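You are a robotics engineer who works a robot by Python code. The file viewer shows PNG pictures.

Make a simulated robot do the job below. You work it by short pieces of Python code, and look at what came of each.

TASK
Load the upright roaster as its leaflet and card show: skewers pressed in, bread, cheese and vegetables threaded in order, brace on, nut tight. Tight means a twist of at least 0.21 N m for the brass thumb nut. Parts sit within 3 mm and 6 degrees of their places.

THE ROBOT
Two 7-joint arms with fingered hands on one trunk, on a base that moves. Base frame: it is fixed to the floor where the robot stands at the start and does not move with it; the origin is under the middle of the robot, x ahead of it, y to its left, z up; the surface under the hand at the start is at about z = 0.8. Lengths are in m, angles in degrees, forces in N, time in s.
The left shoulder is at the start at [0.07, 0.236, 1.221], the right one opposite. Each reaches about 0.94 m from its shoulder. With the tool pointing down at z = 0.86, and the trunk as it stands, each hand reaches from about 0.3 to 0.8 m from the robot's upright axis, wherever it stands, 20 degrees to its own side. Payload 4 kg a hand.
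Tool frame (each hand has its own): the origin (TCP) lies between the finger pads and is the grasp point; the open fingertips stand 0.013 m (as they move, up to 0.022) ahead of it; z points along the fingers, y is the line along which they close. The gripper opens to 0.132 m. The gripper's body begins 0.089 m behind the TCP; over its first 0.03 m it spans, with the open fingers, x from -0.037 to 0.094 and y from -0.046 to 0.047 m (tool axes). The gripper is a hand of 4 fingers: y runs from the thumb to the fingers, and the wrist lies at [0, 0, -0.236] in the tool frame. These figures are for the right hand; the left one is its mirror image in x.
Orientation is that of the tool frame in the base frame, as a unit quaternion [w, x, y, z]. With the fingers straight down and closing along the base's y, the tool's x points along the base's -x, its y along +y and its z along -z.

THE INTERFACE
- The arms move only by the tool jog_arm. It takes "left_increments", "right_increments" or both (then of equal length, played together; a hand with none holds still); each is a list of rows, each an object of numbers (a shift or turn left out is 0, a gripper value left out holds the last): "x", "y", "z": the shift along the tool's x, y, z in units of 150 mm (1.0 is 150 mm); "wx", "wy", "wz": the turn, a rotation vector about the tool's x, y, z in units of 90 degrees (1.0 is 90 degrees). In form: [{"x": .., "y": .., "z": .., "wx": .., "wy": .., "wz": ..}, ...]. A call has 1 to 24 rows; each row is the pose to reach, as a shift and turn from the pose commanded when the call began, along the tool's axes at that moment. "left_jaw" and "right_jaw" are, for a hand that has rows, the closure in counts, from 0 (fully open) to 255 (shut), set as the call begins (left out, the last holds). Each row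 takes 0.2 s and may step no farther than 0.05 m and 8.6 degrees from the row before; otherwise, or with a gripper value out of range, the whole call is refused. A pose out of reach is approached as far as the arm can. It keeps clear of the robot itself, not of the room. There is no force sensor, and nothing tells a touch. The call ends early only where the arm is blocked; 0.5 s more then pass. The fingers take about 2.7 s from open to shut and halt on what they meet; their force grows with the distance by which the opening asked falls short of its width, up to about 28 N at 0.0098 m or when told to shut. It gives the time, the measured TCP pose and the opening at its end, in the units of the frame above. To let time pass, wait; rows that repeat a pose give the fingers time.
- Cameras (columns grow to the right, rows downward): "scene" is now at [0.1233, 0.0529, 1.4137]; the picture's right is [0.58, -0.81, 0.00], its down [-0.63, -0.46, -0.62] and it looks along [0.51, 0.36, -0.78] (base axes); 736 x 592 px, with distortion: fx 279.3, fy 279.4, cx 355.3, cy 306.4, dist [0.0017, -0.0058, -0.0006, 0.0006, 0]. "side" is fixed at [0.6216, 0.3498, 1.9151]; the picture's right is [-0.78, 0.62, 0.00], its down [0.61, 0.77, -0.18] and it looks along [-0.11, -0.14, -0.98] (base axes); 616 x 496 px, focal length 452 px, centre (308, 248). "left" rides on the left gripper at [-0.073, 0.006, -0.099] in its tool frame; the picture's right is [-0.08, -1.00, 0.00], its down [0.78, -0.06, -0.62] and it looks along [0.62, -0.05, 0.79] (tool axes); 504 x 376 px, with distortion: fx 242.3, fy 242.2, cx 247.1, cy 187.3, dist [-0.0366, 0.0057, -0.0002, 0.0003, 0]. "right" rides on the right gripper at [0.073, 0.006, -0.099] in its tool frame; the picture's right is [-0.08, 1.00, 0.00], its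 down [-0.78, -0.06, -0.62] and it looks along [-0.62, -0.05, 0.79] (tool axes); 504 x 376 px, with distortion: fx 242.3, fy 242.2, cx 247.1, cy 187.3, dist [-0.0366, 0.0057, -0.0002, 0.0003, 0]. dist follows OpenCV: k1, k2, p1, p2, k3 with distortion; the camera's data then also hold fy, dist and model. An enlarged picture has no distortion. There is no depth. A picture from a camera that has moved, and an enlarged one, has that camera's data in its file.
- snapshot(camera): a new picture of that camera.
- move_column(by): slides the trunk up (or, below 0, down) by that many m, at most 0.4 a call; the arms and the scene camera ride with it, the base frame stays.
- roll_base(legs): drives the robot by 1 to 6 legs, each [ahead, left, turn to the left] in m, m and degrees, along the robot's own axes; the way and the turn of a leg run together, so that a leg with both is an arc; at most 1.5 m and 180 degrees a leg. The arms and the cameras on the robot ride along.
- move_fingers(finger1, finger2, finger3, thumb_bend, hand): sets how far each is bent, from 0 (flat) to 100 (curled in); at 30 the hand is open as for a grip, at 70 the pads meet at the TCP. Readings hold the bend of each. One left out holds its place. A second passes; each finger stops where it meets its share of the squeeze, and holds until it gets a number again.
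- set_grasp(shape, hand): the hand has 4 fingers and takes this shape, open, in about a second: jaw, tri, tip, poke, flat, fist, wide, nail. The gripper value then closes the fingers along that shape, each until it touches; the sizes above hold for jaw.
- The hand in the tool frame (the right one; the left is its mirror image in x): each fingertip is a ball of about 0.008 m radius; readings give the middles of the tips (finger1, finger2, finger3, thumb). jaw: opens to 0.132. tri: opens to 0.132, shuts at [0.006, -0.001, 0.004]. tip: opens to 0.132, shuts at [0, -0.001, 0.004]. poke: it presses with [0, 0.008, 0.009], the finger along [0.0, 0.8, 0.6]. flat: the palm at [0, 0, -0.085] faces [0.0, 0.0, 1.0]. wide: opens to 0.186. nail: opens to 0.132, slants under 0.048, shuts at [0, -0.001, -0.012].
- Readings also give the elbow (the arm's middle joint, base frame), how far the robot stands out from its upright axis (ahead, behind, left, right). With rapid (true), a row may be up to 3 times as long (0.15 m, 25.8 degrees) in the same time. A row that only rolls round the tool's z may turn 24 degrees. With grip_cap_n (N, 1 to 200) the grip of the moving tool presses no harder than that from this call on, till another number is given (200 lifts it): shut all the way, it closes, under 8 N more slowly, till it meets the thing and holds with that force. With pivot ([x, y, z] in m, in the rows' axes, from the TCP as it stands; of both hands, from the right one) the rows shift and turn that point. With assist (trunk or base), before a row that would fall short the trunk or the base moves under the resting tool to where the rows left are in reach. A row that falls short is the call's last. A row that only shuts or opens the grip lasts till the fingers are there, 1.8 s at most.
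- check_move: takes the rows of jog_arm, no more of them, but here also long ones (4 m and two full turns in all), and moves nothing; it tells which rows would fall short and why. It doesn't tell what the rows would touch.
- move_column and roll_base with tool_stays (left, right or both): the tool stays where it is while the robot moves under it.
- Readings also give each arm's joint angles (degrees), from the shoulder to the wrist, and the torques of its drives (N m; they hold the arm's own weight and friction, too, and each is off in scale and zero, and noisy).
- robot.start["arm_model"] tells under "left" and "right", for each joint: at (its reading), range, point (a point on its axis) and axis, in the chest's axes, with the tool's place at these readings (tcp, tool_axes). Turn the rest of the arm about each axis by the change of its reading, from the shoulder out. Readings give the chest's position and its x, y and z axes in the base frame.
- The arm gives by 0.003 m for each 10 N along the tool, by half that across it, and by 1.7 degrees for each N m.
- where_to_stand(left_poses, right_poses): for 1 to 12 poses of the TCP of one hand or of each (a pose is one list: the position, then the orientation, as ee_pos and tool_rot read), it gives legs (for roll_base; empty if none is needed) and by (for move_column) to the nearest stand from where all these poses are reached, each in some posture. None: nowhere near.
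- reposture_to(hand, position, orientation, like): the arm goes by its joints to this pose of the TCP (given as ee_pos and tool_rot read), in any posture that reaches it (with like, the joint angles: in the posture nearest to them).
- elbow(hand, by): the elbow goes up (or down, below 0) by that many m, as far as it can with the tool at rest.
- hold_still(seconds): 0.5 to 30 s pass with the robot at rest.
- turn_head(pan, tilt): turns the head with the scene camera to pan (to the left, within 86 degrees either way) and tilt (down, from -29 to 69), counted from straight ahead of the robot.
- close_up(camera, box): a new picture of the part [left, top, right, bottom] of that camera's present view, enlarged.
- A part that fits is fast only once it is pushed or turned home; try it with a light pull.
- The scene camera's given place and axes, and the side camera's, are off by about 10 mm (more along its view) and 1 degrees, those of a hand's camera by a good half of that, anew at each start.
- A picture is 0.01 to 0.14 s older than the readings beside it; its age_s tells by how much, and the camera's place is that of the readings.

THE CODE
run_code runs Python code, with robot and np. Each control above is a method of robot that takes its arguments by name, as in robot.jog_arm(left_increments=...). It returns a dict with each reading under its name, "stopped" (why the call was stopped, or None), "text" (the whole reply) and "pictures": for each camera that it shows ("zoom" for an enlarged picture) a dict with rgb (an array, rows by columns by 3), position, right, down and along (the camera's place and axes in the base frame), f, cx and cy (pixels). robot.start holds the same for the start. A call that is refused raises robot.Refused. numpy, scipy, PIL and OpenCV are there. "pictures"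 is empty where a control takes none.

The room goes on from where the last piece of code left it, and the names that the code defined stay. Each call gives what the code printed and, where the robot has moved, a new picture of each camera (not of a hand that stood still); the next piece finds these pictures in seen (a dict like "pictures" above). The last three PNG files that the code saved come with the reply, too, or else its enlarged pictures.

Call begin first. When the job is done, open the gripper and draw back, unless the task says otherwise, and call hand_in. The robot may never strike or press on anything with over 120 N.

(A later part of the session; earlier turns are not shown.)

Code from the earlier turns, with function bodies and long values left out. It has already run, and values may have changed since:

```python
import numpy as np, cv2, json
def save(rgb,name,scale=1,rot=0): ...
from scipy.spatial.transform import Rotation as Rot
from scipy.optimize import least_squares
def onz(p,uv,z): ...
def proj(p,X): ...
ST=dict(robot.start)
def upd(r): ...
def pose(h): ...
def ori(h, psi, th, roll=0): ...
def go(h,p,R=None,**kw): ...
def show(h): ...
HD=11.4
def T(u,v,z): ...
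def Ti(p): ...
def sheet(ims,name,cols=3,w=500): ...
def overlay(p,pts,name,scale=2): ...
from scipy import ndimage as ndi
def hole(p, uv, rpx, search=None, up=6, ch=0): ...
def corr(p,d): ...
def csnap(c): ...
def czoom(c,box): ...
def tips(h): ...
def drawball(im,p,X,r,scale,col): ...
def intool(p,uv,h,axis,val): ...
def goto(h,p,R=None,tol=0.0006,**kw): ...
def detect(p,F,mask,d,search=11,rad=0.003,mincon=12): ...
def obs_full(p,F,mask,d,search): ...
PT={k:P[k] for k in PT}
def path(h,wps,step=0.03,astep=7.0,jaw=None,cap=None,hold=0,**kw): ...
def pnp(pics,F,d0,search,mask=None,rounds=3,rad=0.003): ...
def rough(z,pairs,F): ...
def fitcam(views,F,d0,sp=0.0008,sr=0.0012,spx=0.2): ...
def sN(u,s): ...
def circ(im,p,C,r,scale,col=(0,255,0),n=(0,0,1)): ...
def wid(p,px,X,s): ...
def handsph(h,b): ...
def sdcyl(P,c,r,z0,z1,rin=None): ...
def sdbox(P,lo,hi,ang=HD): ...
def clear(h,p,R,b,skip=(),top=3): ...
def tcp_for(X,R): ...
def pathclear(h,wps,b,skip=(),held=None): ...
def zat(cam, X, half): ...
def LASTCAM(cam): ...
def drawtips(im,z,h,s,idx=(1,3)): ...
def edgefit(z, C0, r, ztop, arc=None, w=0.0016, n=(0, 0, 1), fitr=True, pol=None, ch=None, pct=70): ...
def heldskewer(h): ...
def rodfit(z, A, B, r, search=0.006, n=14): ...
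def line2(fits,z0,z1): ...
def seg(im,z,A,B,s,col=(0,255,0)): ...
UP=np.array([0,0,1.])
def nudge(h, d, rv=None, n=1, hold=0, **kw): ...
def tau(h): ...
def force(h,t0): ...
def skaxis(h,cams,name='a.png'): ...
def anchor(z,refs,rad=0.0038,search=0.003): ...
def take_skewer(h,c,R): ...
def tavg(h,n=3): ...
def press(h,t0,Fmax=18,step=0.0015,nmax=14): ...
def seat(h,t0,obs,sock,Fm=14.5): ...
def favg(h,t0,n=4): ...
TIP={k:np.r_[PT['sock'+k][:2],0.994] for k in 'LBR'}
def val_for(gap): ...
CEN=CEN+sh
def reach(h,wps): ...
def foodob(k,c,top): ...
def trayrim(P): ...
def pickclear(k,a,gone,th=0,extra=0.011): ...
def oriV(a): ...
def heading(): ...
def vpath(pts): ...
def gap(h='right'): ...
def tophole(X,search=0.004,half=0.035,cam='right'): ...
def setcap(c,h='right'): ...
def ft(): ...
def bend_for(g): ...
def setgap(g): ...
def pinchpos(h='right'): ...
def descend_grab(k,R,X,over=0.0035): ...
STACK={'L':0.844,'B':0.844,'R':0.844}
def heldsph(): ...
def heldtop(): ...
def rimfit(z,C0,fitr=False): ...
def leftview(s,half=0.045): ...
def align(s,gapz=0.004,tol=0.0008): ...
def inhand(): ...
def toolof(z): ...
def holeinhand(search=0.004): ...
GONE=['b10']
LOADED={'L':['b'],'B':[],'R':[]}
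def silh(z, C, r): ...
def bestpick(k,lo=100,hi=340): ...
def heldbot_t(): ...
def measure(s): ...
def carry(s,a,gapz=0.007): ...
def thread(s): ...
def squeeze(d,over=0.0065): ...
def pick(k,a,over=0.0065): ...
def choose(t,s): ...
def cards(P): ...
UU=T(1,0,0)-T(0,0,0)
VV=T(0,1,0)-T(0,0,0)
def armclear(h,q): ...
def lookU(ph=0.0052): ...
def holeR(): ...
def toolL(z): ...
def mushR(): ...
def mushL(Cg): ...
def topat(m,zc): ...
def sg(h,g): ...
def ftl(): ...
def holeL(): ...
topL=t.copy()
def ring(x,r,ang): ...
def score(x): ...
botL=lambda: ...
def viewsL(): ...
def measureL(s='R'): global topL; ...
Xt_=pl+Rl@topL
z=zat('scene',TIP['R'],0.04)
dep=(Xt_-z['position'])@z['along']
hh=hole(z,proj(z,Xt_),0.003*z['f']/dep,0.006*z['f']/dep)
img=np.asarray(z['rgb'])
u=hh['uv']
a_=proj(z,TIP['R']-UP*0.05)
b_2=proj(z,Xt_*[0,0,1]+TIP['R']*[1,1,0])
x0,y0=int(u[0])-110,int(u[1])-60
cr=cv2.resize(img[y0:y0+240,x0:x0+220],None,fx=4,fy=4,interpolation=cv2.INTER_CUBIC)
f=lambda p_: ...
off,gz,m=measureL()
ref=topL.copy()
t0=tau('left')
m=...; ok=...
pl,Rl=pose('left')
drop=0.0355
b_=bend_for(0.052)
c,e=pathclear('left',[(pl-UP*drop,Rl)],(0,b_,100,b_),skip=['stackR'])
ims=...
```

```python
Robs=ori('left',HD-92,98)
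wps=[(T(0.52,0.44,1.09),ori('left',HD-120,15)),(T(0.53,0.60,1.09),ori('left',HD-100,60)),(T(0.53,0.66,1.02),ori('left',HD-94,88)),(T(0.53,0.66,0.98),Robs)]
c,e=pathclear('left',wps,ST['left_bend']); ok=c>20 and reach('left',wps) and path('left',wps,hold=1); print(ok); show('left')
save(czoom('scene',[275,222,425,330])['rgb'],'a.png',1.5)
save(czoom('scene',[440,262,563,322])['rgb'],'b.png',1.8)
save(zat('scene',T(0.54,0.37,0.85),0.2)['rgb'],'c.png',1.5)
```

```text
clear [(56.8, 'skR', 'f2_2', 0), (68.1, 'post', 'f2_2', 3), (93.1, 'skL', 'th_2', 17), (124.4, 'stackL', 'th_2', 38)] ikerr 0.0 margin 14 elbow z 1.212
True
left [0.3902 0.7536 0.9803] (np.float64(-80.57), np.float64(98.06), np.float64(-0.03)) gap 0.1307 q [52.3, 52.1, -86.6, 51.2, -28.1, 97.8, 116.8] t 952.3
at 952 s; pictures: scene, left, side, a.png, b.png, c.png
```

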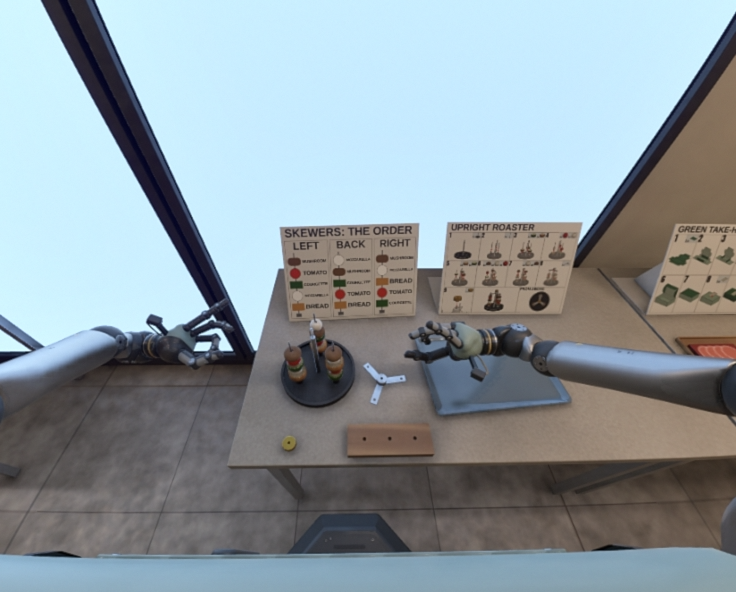

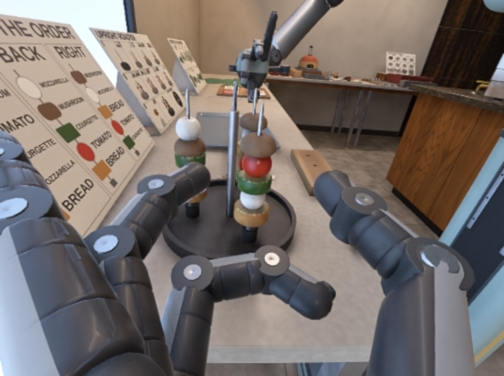

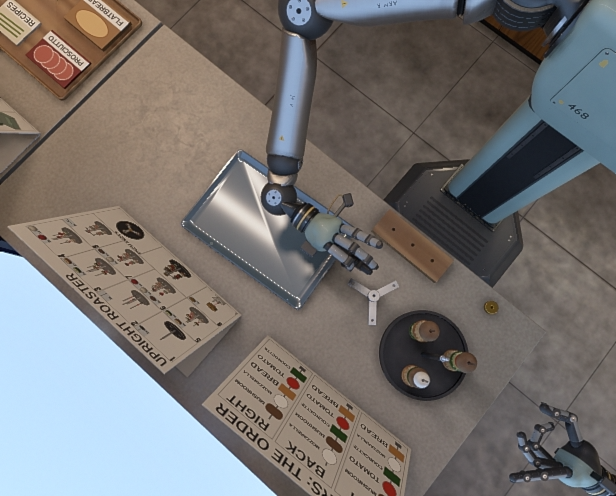

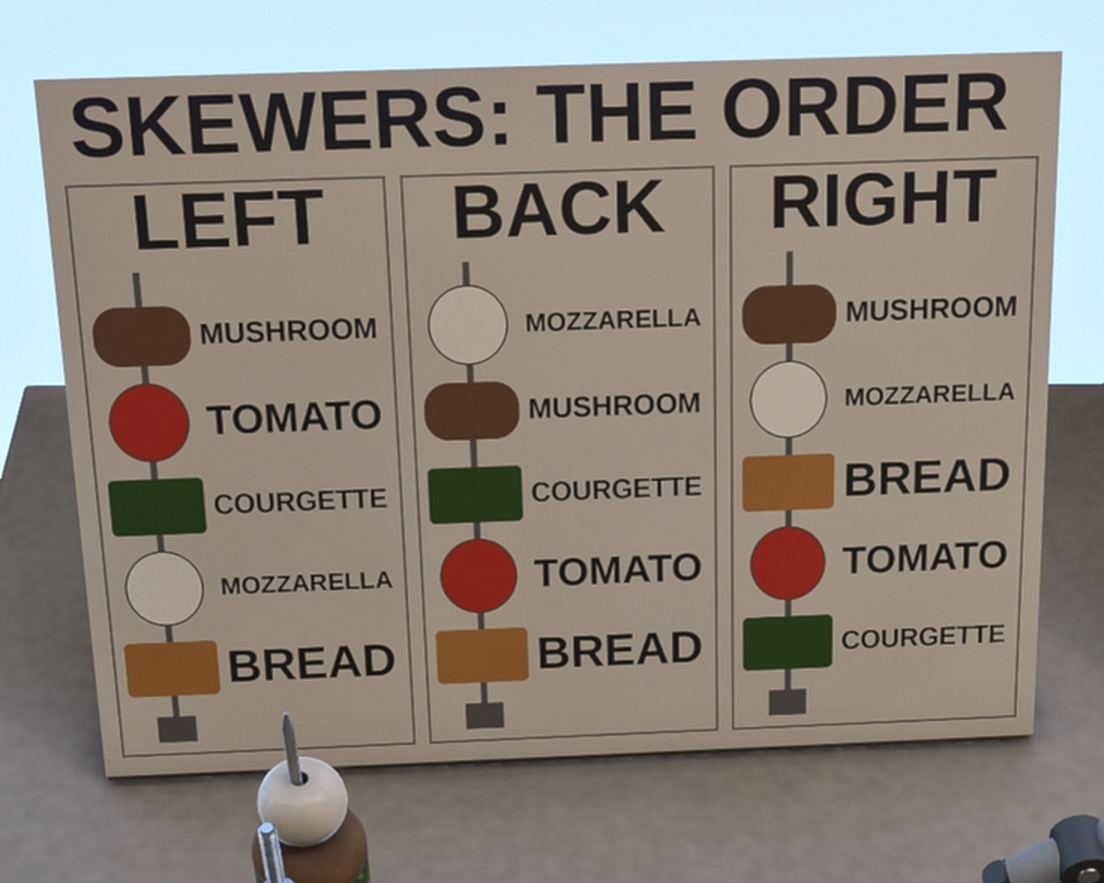

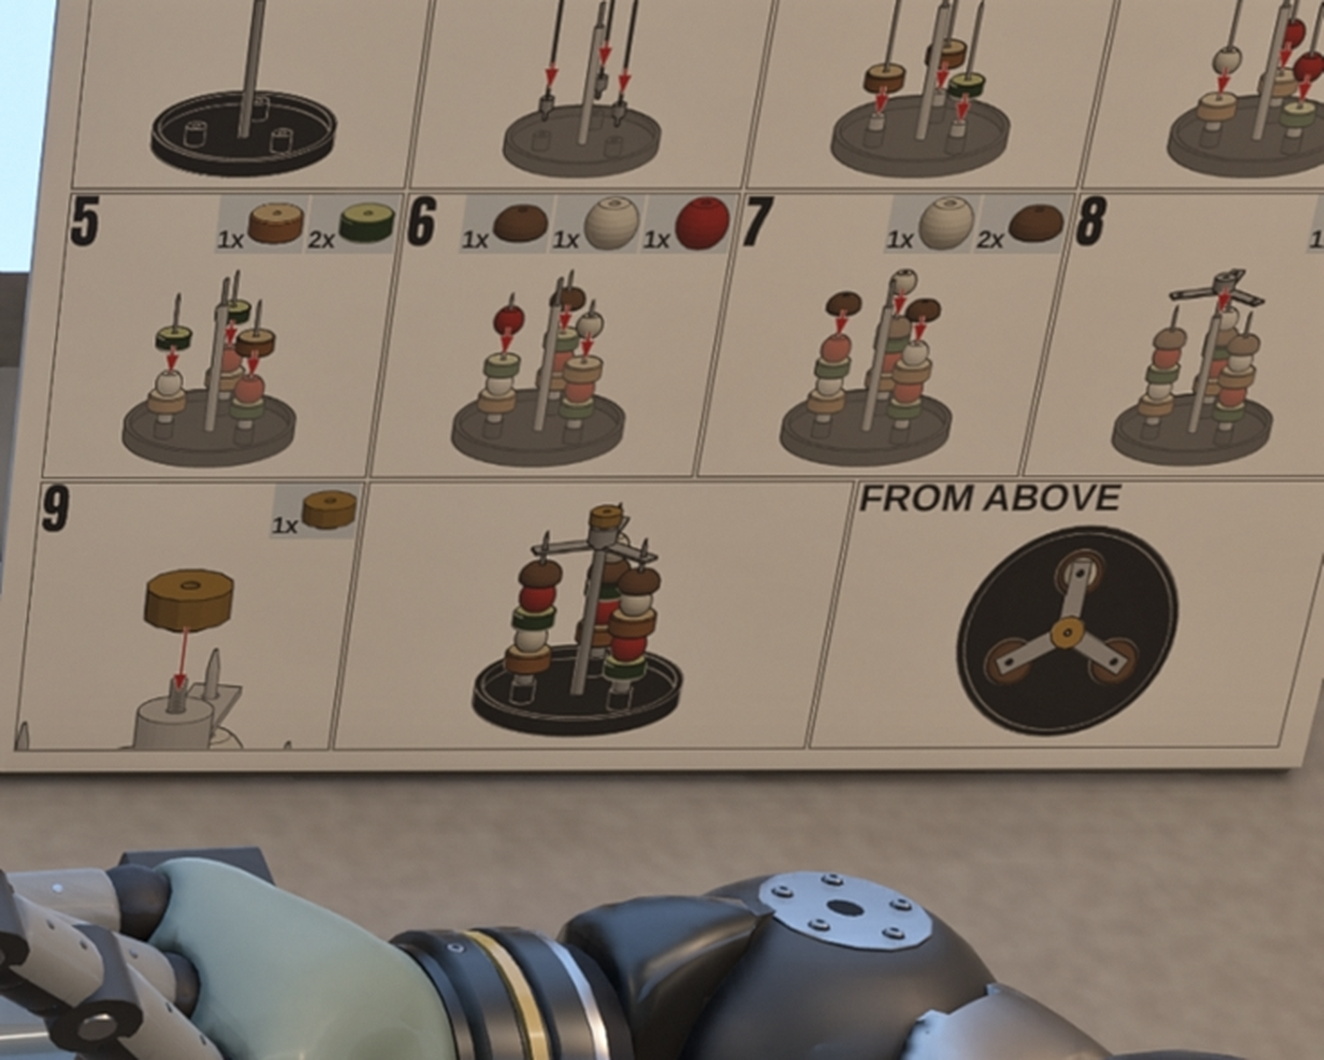

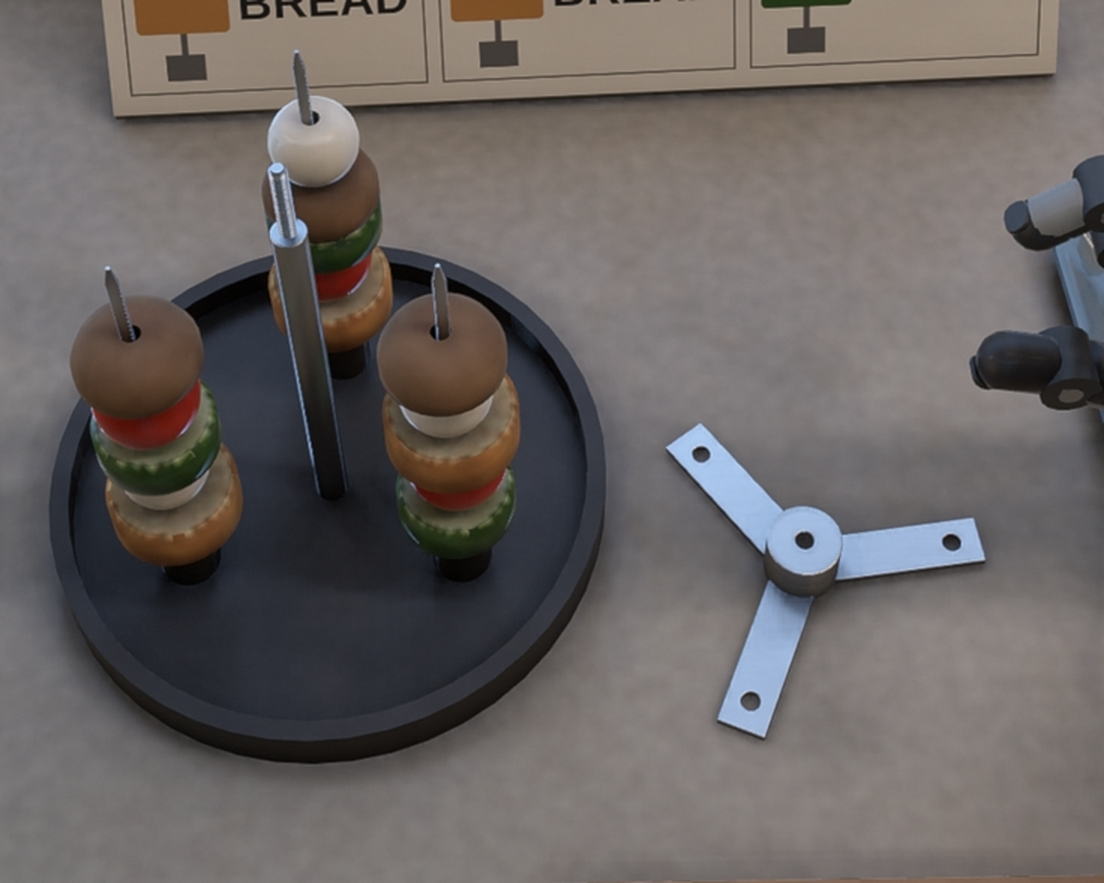

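```python
h='right'; print({k:Ti(PT[k]) for k in ('hub','bh1','bh2','bh3','nut')})
HUB=np.array(PT['hub']); sg('right',0.041)
Rb=oriV(217); pb=tcp_for(HUB-UP*0.005,Rb)
Rmid=Rot.from_rotvec(UU*np.radians(40)).as_matrix()@oriV(200)
wps=[(T(0.50,0.25,0.96),Rmid),(pb+UP*0.07,Rb),(pb+UP*0.035,Rb)]
c,e=pathclear(h,wps,ST['right_bend'],skip=['table']); ok=c>10 and reach(h,wps) and path(h,wps,hold=1); print(ok); show(h)
z=zat('right',HUB-UP*0.01,0.085); im=np.array(z['rgb'])
for k in ('hub','bh1','bh2','bh3'):
    X=np.array(PT[k]); dep=(X-z['position'])@z['along']; hh=hole(z,proj(z,X),0.0034*z['f']/dep,0.004*z['f']/dep)
    if hh: print(k,Ti(onz(z,hh['uv'],X[2])),'dia',round(2*hh['a']*dep/z['f']*1e3,2),hh['err'],hh['con']); cv2.circle(im,tuple(int(round(a)) for a in hh['uv']),2,(0,255,0),-1)
save(im,'a.png',2)
```

```text
{'hub': array([0.5146, 0.278 , 0.8198]), 'bh1': array([0.5608, 0.313 , 0.803 ]), 'bh2': array([0.5218, 0.2205, 0.8025]), 'bh3': array([0.4612, 0.3006, 0.8027]), 'nut': array([0.3542, 0.5109, 0.8169])}
clear [(23.9, 'brace', 'f2_2', 36), (56.0, 'stackR', 'f3_0', 32), (115.6, 'trayrim', 'th_0', 0)] ikerr 0.0 margin 16 elbow z 1.233
True
right [0.45   0.3738 0.8538] (np.float64(-131.07), np.float64(-0.21), np.float64(-0.09)) gap 0.12 q [96.1, 15.3, -128.3, 94.3, -52.8, 3.0, 40.2] t 958.3
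hub [0.5141 0.2777 0.8198] dia 7.22 0.00887497362990719 81.85271453857422
bh1 [0.5601 0.3125 0.803 ] dia 7.08 0.014301560928376977 126.76008605957031
bh2 [0.5214 0.2201 0.8025] dia 8.34 0.008884835099489952 107.06986236572266
bh3 [0.4607 0.3002 0.8027] dia 8.65 0.013081813250300278 69.98019409179688
at 958 s; pictures: scene, right, side, a.png
```

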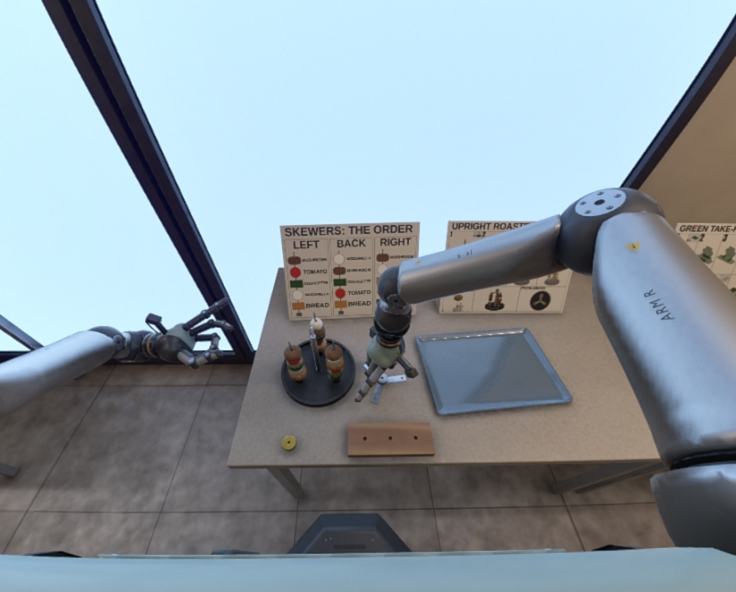

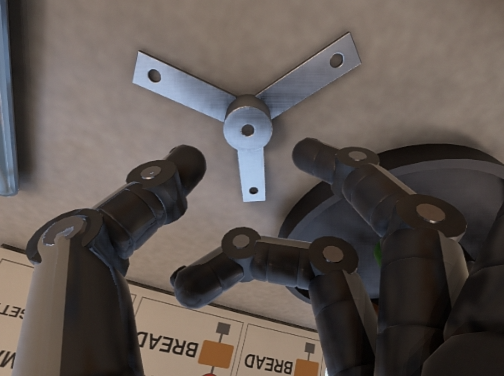

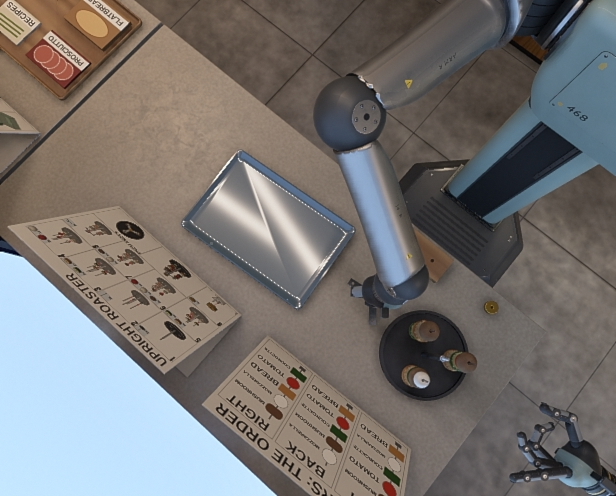

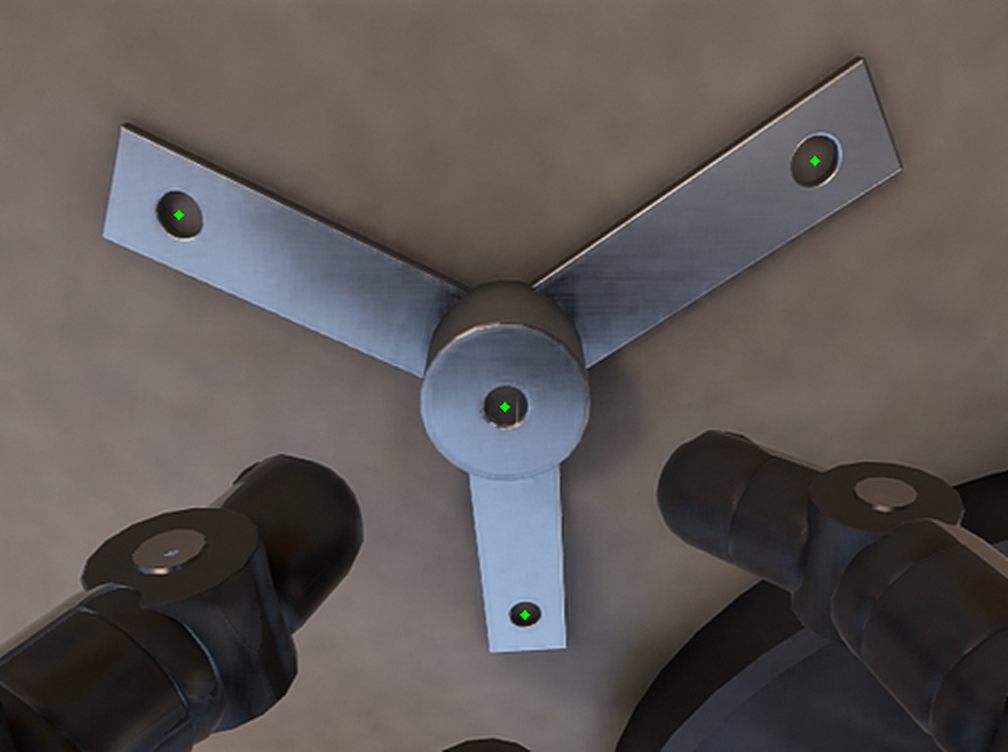

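```python
BM=np.array([[0,0,0]]+[[0.058*np.cos(t_),0.058*np.sin(t_),0.017] for t_ in np.radians([180,60,-60])])  # brace model, z down, origin hub top
def bracefit(guess,half=0.085,search=0.004):
    # guess=(R,t) of the brace in the right tool frame; returns the fit in the tool frame
    pt,Rt=pose('right'); z=zat('right',pt+Rt@(guess[1]+guess[0]@[0.008,0,0.012]),half); pt,Rt=toolof(z); uv=[]; P=[]; im=np.array(z['rgb'])
    for m_ in BM:
        X=pt+Rt@(guess[1]+guess[0]@m_); dep=(X-z['position'])@z['along']; hh=hole(z,proj(z,X),0.0036*z['f']/dep,search*z['f']/dep)
        if hh and hh['err']<0.04 and hh['con']>18 and 0.0028<hh['a']*dep/z['f']<0.0052: uv.append(hh['uv']); P.append(m_); cv2.circle(im,tuple(int(round(a)) for a in hh['uv']),2,(0,255,0),-1)
    if len(P)<3: return None,im,z
    P=np.array(P); uv=np.array(uv)
    def f(x): return np.r_[(proj(z,pt+(x[3:]+P@(Rot.from_rotvec(x[:3]).as_matrix()@guess[0]).T)@Rt.T)-uv).ravel(),x[:3]*2,(x[3:]-guess[1])*30]
    s=least_squares(f,np.r_[0,0,0,guess[1]],x_scale=[1,1,1,.05,.05,.05]); R_=Rot.from_rotvec(s.x[:3]).as_matrix()@guess[0]
    return dict(R=R_,t=s.x[3:],n=len(P),res=round(float(np.abs(s.fun[:2*len(P)]).max()),2),pt=pt,Rt=Rt),im,z
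def pb_(b): print('  brace in tool: t',np.round(b['t']*1e3,1),'rot',np.round(np.degrees(Rot.from_matrix(b['R']).as_rotvec()),2),b['n'],b['res'])
pt,Rt=pose(h); g=(np.eye(3),Rt.T@(HUB-pt)); tgt=np.array([0,0.0008,0.0045-0.005])
print(clear(h,pb,Rb,ST['right_bend'],['table','brace'],3))
for back in (0.015,0.001,0,0,0):
    b,im,z=bracefit(g); pb_(b); dt=b['t']-tgt-[0,0,back]
    if back==0 and np.hypot(*dt[:2])<0.0006 and abs(dt[2])<0.0008: break
    nudge(h,pose(h)[1]@dt*(1 if back else 0.8),n=max(1,int(np.linalg.norm(dt)/0.005)),hold=1); g=(b['R'],b['t']-dt)
b,im,z=bracefit(g if back else (b['R'],b['t'])); pb_(b); print(pinchpos()[2]); b0=b
sheet([im,zat('scene',HUB,0.05)['rgb']],'a.png',2,700)
```

```text
[(34.7, 'rack', 'f1_2'), (41.8, 'rim', 'f2_1'), (49.2, 'floor', 'f2_1')]
  brace in tool: t [ 0.8 -0.1 34.7] rot [0.03 0.44 0.28] 4 0.04
  brace in tool: t [ 0.4  1.2 15.4] rot [0.03 0.33 0.23] 4 0.04
  brace in tool: t [-0.8  0.2 -0.2] rot [-1.08  0.33 -0.08] 4 0.06
  brace in tool: t [-0.9  0.5 -0.1] rot [-0.1  0.3  0.2] 4 0.08
  brace in tool: t [ 0.3 -0.2 -0.9] rot [-1.31  0.31 -0.15] 4 0.04
  brace in tool: t [-0.4  1.4 -0.6] rot [0.02 0.31 0.22] 4 0.08
0.8150011025682578
at 962 s; pictures: scene, right, side, a.png
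```

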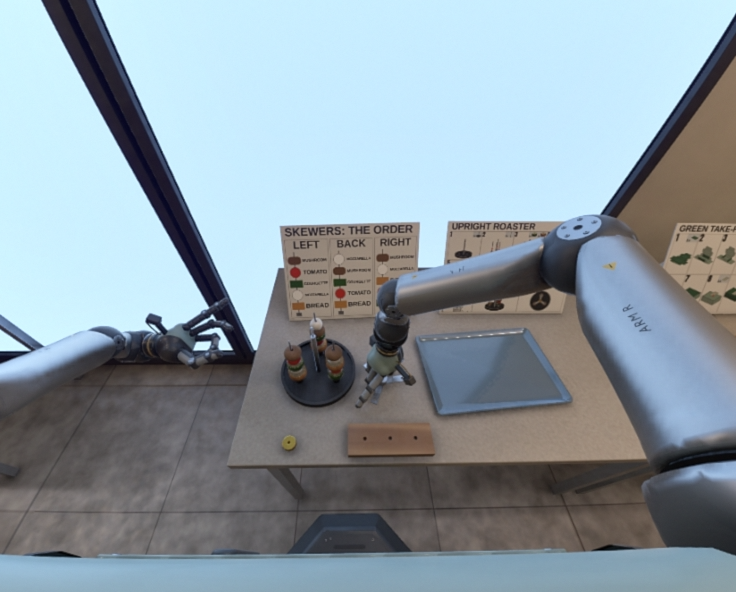

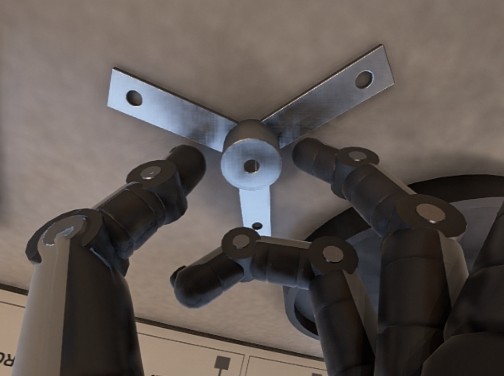

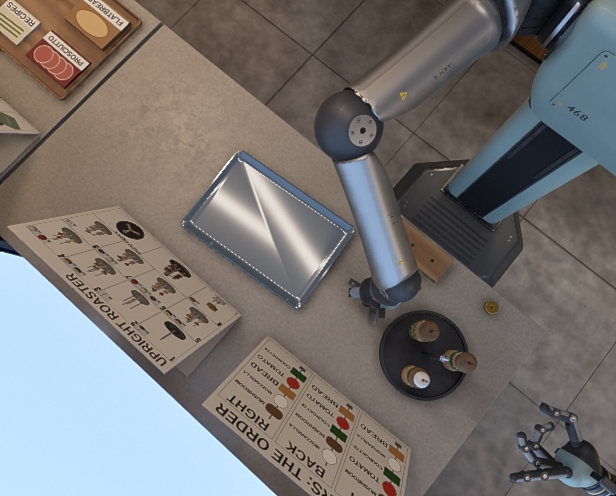

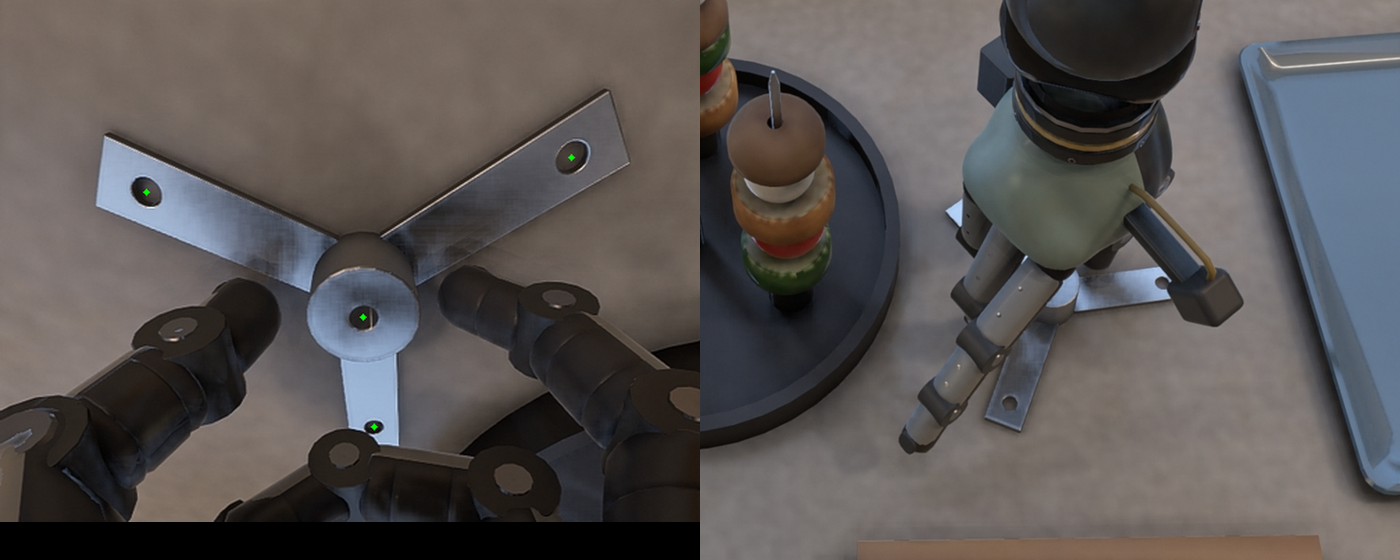

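```python
setcap(16); squeeze(0.028,0.008); b,im,z=bracefit((b0['R'],b0['t'])); pb_(b); t0=tavg(h,3)
nudge(h,[0,0,0.007],n=4,hold=1)
for i in range(4):
    upd(robot.hold_still(seconds=1.5)); b,im,z=bracefit((b['R'],b['t'])); pb_(b)
print(ft(),favg(h,t0,3))
sheet([im,zat('scene',HUB,0.05)['rgb']],'a.png',2,700)
```

```text
grip ('fingers', [2.0, 62.0, 100.0, 65.0], [0.0, 0.0193, 0.0061], [-0.0004, -0.0192, 0.0043], np.float64(21.5), 964.8)
  brace in tool: t [-0.2  0.9 -0.3] rot [-0.93  0.34 -0.52] 3 0.03
  brace in tool: t [-0.2  1.8 -0.1] rot [ 1.11  0.17 -0.88] 4 0.07
  brace in tool: t [-0.2  1.8 -0.1] rot [ 1.09  0.19 -0.86] 4 0.09
  brace in tool: t [-0.2  1.7 -0. ] rot [ 1.07  0.17 -0.88] 4 0.1
  brace in tool: t [-0.2  1.8 -0. ] rot [ 1.08  0.17 -0.87] 4 0.11
('fingers', [2.0, 62.0, 100.0, 65.0], [0.0, 0.0193, 0.0061], [-0.0004, -0.0192, 0.0043], np.float64(21.5), 972.9) [-0.4  1.1 -3.8]
at 974 s; pictures: scene, right, side, a.png
```

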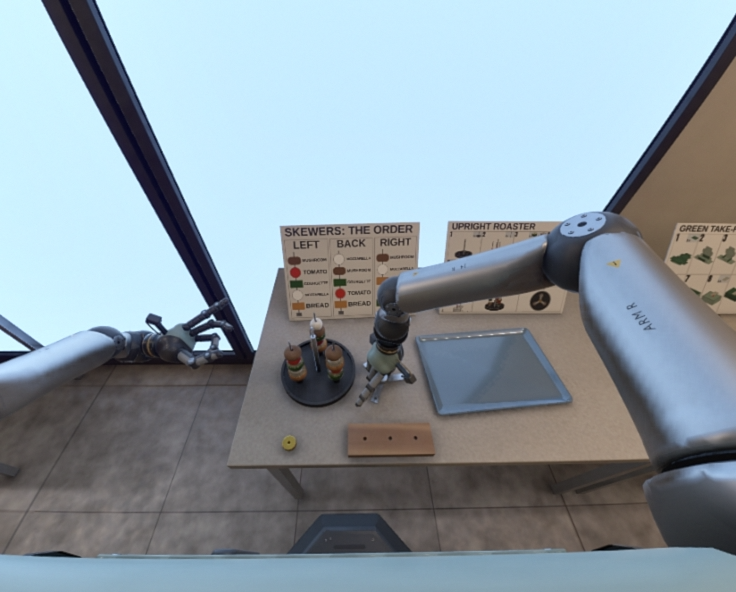

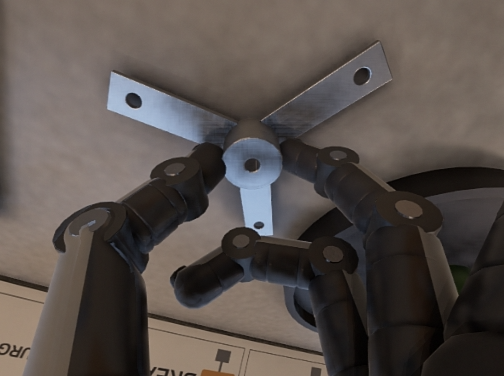

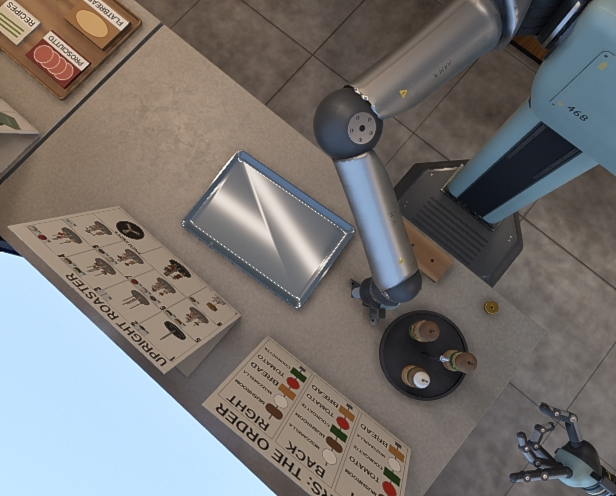

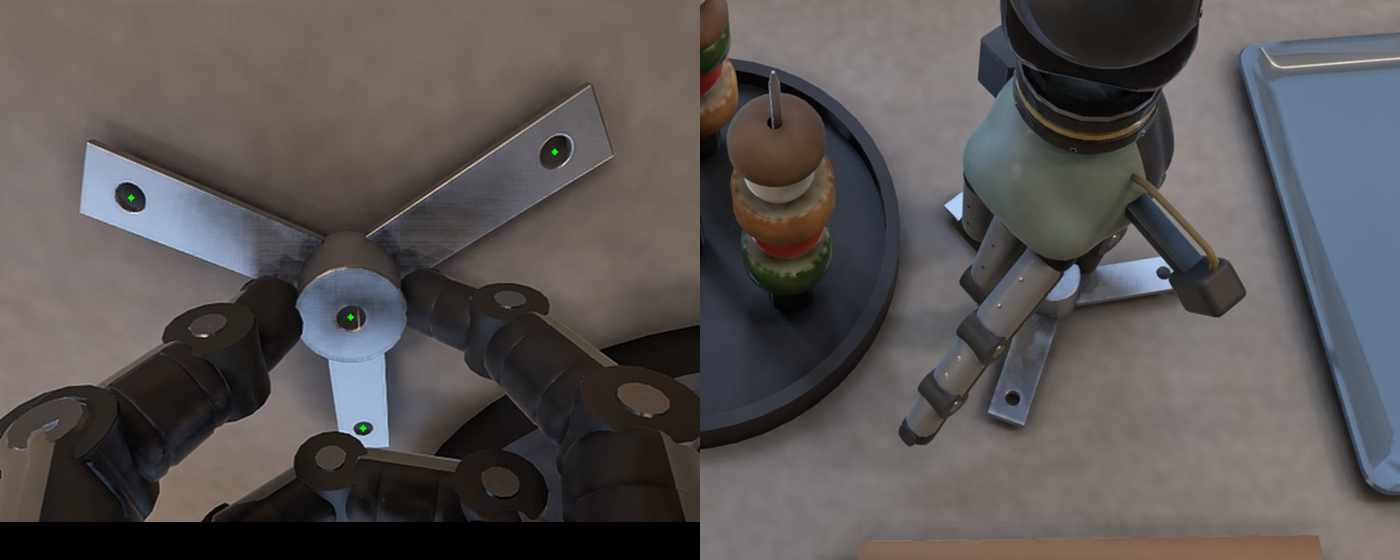

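```python
BR=dict(R=b['R'],t=b['t'])
heldB=np.array([list(BR['t']+BR['R']@[r_*np.cos(t_),r_*np.sin(t_),0.0185])+[0.009] for t_ in np.radians([180,60,-60]) for r_ in (0.02,0.04,0.062)])
yawS=np.mean([((np.degrees(np.arctan2(*(Ti(TIP[s])-Ti(TIP['S']))[[1,0]]))-a0+180)%360-180) for s,a0 in (('B',0),('L',120),('R',240))]); print('skewer yaw',yawS)
Wb=oriV(180+yawS)   # wanted brace orientation
Rf=Wb@BR['R'].T; p1=TIP['S']+UP*(0.010+0.020)-Rf@BR['t']; p0=pose(h)[0]
wps=[(np.r_[(p0-VV*0.01)[:2],0.93],oriV(210)),(np.r_[(p0-VV*0.0)[:2],1.055],oriV(195)),(np.r_[p1[:2],1.055],Rf),(p1,Rf)]
c,e=pathclear(h,wps,ST['right_bend'],held=heldB,skip=['table','brace']); ok=c>5 and reach(h,wps)
ok=ok and path(h,wps[:2],step=0.015,astep=3,hold=1); b,im,z=bracefit((b['R'],b['t'])); pb_(b)
ok=ok and path(h,wps[2:3],step=0.012,astep=3) and go(h,p1,Rf,step=0.005,hold=2); print(ok)
b,im,z=bracefit((b['R'],b['t'])); 
if b: pb_(b)
sheet([im,zat('left',TIP['S']+UP*0.008,0.09)['rgb']],'a.png',2,700)
```

```text
skewer yaw -0.3429754002876848
clear [(8.9, 'post', 'held', 43), (14.4, 'skB', 'held', 43), (14.4, 'skL', 'held', 43), (14.4, 'skR', 'held', 43)] ikerr 0.0 margin 13 elbow z 1.297
  brace in tool: t [-0.3  1.8  0. ] rot [ 1.21  0.41 -0.97] 4 0.03
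True
  brace in tool: t [-0.2  1.9  0.8] rot [ 2.08  0.44 -2.8 ] 4 0.11
at 983 s; pictures: scene, right, side, a.png
```

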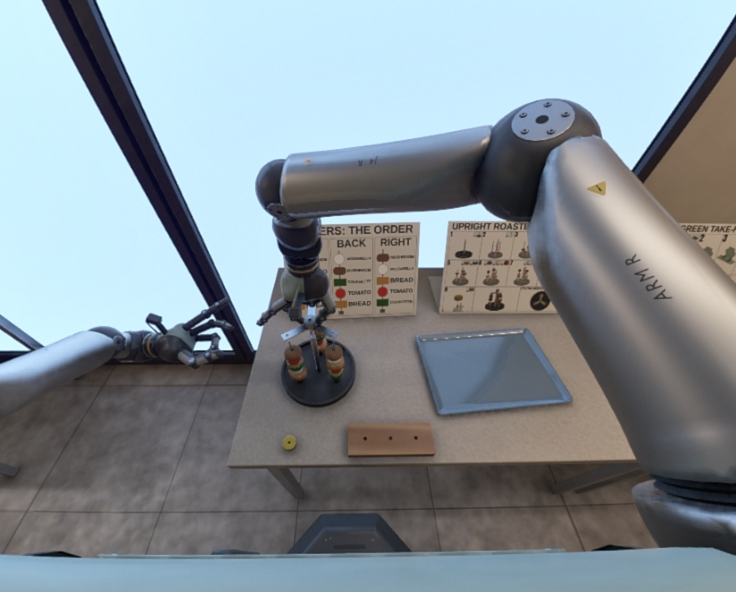

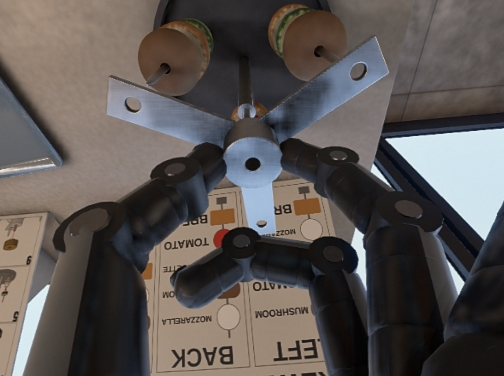

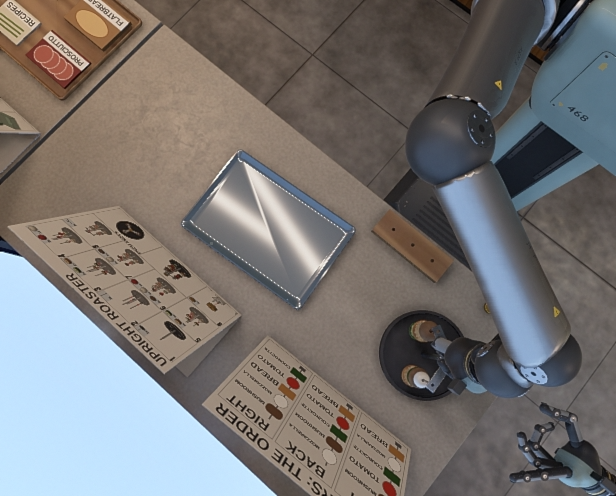

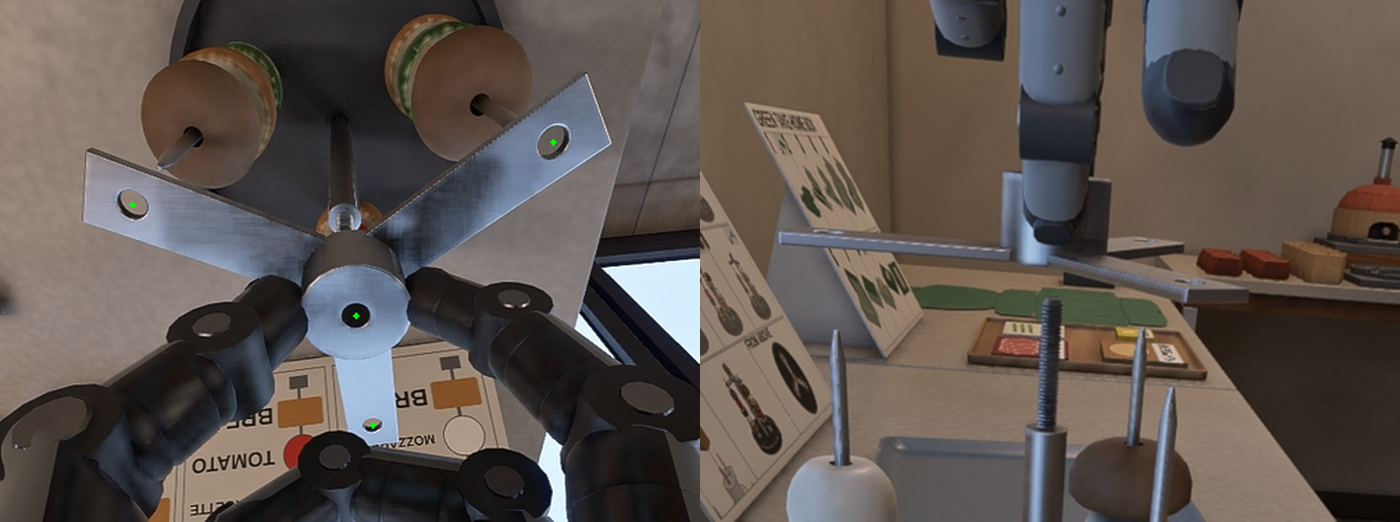

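```python
save(zat('right',TIP['S']+UP*0.012,0.03)['rgb'],'a.png',2); save(zat('left',TIP['S']+UP*0.0,0.04)['rgb'],'b.png',2)
```

```text
at 983 s; pictures: a.png, b.png
```

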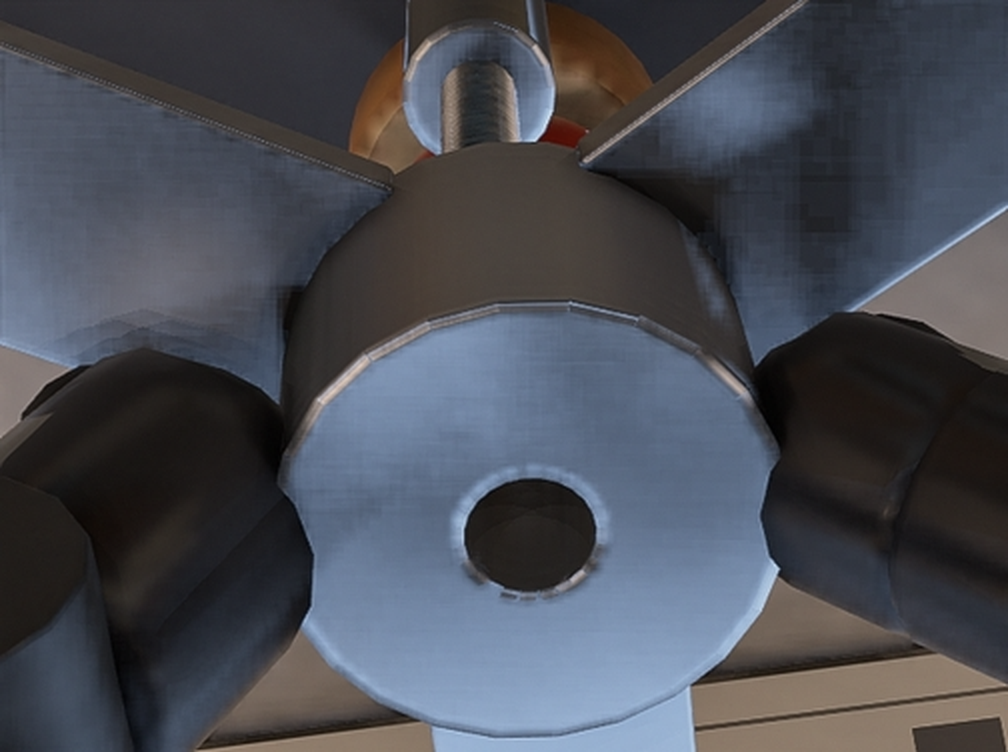

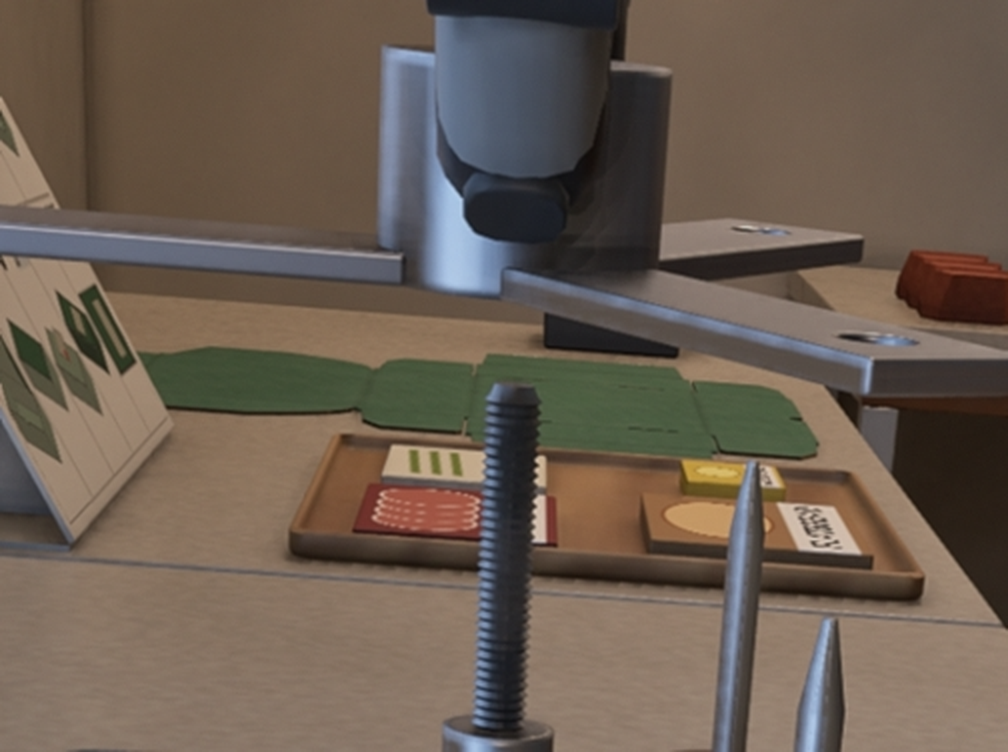

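```python
def bmodel(L,w):
    P=[];N=[]
    for a in np.radians([180,60,-60]):
        e1=np.array([np.cos(a),np.sin(a),0]); e2=np.array([-np.sin(a),np.cos(a),0]); rs=np.linspace(0.04,0.066,8) if abs(a)>3 else np.linspace(0.03,0.066,12)
        for s in (-1,1):
            # side whose outline is the top edge; on the side facing the camera use the lower edge
            zz=0.020 if (s*e2[0]>0.3) else 0.017
            for r_ in rs: P.append(e1*r_+s*e2*w+[0,0,zz]); N.append(s*e2)
        if abs(a)<3:
            for y in np.linspace(-0.006,0.006,7): P.append(e1*L+e2*y+[0,0,0.017]); N.append(e1)
    for a in np.linspace(0,2*np.pi,24,endpoint=False):
        e1=np.array([np.cos(a),np.sin(a),0]); P.append(e1*0.0036); N.append(e1)
    return np.array(P),np.array(N)
BP=[0.069,0.008]
def bedge(BR,free=False):
    pt,Rt=pose('right'); z=zat('right',pt+Rt@(BR['t']+[0.008,0,0.012]),0.08); pt,Rt=toolof(z)
    img=np.log(np.asarray(z['rgb']).astype(np.float32)+15); img=np.stack([ndi.gaussian_filter(img[...,c],0.7) for c in range(3)],-1)
    x=np.r_[0,0,0,BR['t'],BP]
    def W(x,P): return pt+(x[3:6]+P@(Rot.from_rotvec(x[:3]).as_matrix()@BR['R']).T)@Rt.T
    for wd in (5,3,2):
        P,N=bmodel(*x[6:]); u=proj(z,W(x,P)); tg=proj(z,W(x,P+np.cross([0,0,1],N)*0.001))-u; n=np.c_[tg[:,1],-tg[:,0]]; n/=np.linalg.norm(n,axis=1)[:,None]
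        s=np.linspace(-wd,wd,41); uv=u[:,None]+s[None,:,None]*n[:,None]
        pr=np.stack([ndi.map_coordinates(img[...,c],[uv[...,1],uv[...,0]],order=1,mode='nearest') for c in range(3)],-1); g=np.linalg.norm(np.gradient(pr,axis=1),axis=2)
        E=uv[np.arange(len(u)),g[:,1:-1].argmax(1)+1]
        f=lambda y:np.r_[((proj(z,W(y,bmodel(*y[6:])[0]))-E)*n).sum(1)/0.3,(y[6:]-BP)*(200 if free else 1e5)]
        r=least_squares(f,x,loss='cauchy',x_scale=[1,1,1,.05,.05,.05,.05,.05]); x=r.x
    im=cv2.resize(np.array(z['rgb']),None,fx=2,fy=2,interpolation=cv2.INTER_CUBIC)
    for u in proj(z,W(x,bmodel(*x[6:])[0])): cv2.circle(im,(int(round(2*u[0]+.5)),int(round(2*u[1]+.5))),1,(0,255,0),-1)
    return dict(R=Rot.from_rotvec(x[:3]).as_matrix()@BR['R'],t=x[3:6],n=np.round(x[6:],4),res=round(float(np.median(np.abs(r.fun)))*0.3,2),pt=pt,Rt=Rt),im,z
be,im,z=bedge(b,True); pb_(be); save(im,'a.png',1)
```

```text
brace in tool: t [-4.1  1.7  6.6] rot [ 1.83 -0.93 -2.99] [0.0733 0.0087] 0.23
at 983 s; pictures: a.png
```

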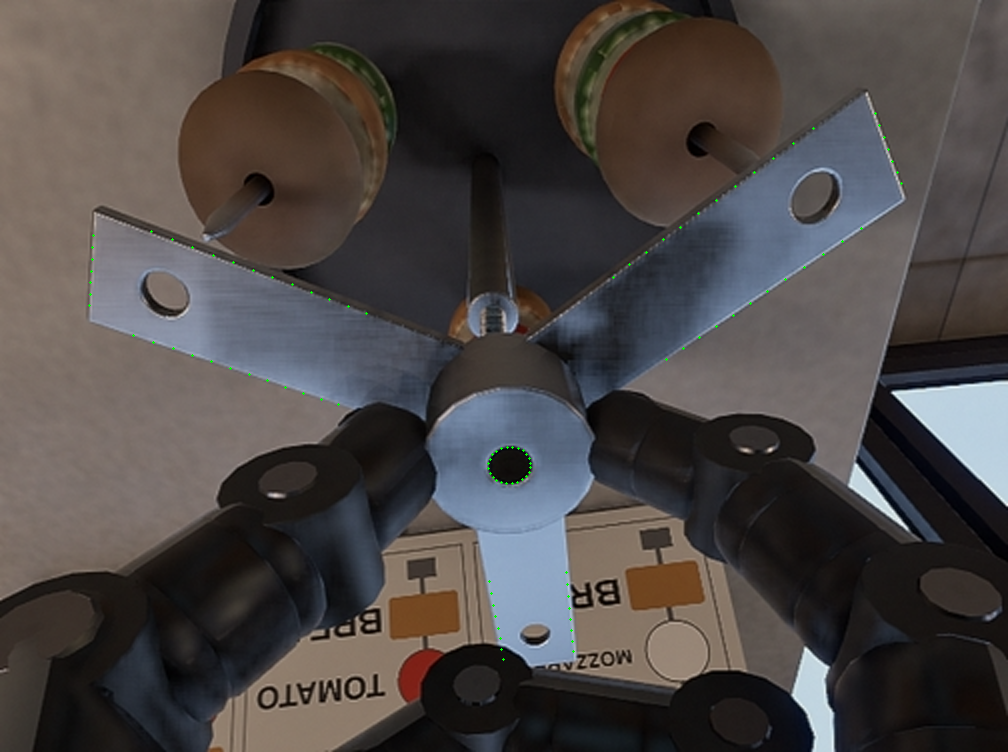

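```python
be,im,z=bedge(b); pb_(be); BR=dict(R=be['R'],t=be['t'])
S0=np.r_[TIP['S'][:2],0]
def boff():
    global BR
    be,im,z=bedge(BR); pb_(be); BR=dict(R=be['R'],t=be['t']); Bc=be['pt']+be['Rt']@(be['t']+be['R']@[0,0,0.02]); Wn=be['Rt']@be['R']
    rv=np.degrees(Rot.from_matrix(Wb@Wn.T).as_rotvec())
    z2=zat('right',S0+UP*0.985,0.04); sh=toolof(z2)[0]-be['pt']
    A,B_,lat1=rodfit(z2,S0+UP*0.87,S0+UP*0.968,0.006,search=0.004); P1=B_+UP*0.04; o1=(Bc+sh-P1)@lat1
    zl=zat('left',S0+UP*1.0,0.04); A,B_,lat2=rodfit(zl,S0+UP*0.976,S0+UP*1.0,0.00265,search=0.004); Sx=0.5*(A+B_)
    A2,B2,_=rodfit(zl,Bc+UP*0.0075,Bc+UP*0.0185,0.014,search=0.004,n=8); Hx=0.5*(A2+B2); o2=(Hx-Wn@[0,0,-0.013]-Sx)@lat2
    off=np.linalg.solve(np.array([lat1[:2],lat2[:2]]),[o1,o2]); gz=Bc[2]-TIP['S'][2]
    il=overlay(zl,{},None,1); seg(il,zl,A,B_,1); seg(il,zl,A2,B2,1)
    print('  offset',np.round(off*1e3,2),'(right',round(o1*1e3,2),'left',round(o2*1e3,2),') by world',np.round((Bc-TIP['S'])*1e3,1),'rot err',np.round(rv,2)); return off,gz,rv,[z2['rgb'],il,im]
off,gz,rv,ims=boff()
nudge(h,np.r_[-off,0.006-gz],rv=rv,n=4,hold=2)
off,gz,rv,ims=boff(); sheet(ims,'a.png',3,520)
```

```text
brace in tool: t [-0.6  1.9  0.1] rot [ 1.82 -0.36 -2.96] [0.069  0.0082] 0.34
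  brace in tool: t [-0.6  1.9  0.1] rot [ 1.81 -0.31 -2.96] [0.069  0.0082] 0.37
  offset [0.01 1.32] (right 1.3 left 0.27 ) by world [1.  0.8 9. ] rot err [ 0.58  0.86 -1.98]
  brace in tool: t [-0.6  2.   0.1] rot [ 1.9  -0.25 -3.02] [0.069  0.0082] 0.26
  offset [ 0.49 -1.91] (right -1.97 left 0.11 ) by world [ 0.9 -1.8  6.9] rot err [ 0.07 -0.24  0.02]
at 984 s; pictures: scene, right, side, a.png
```

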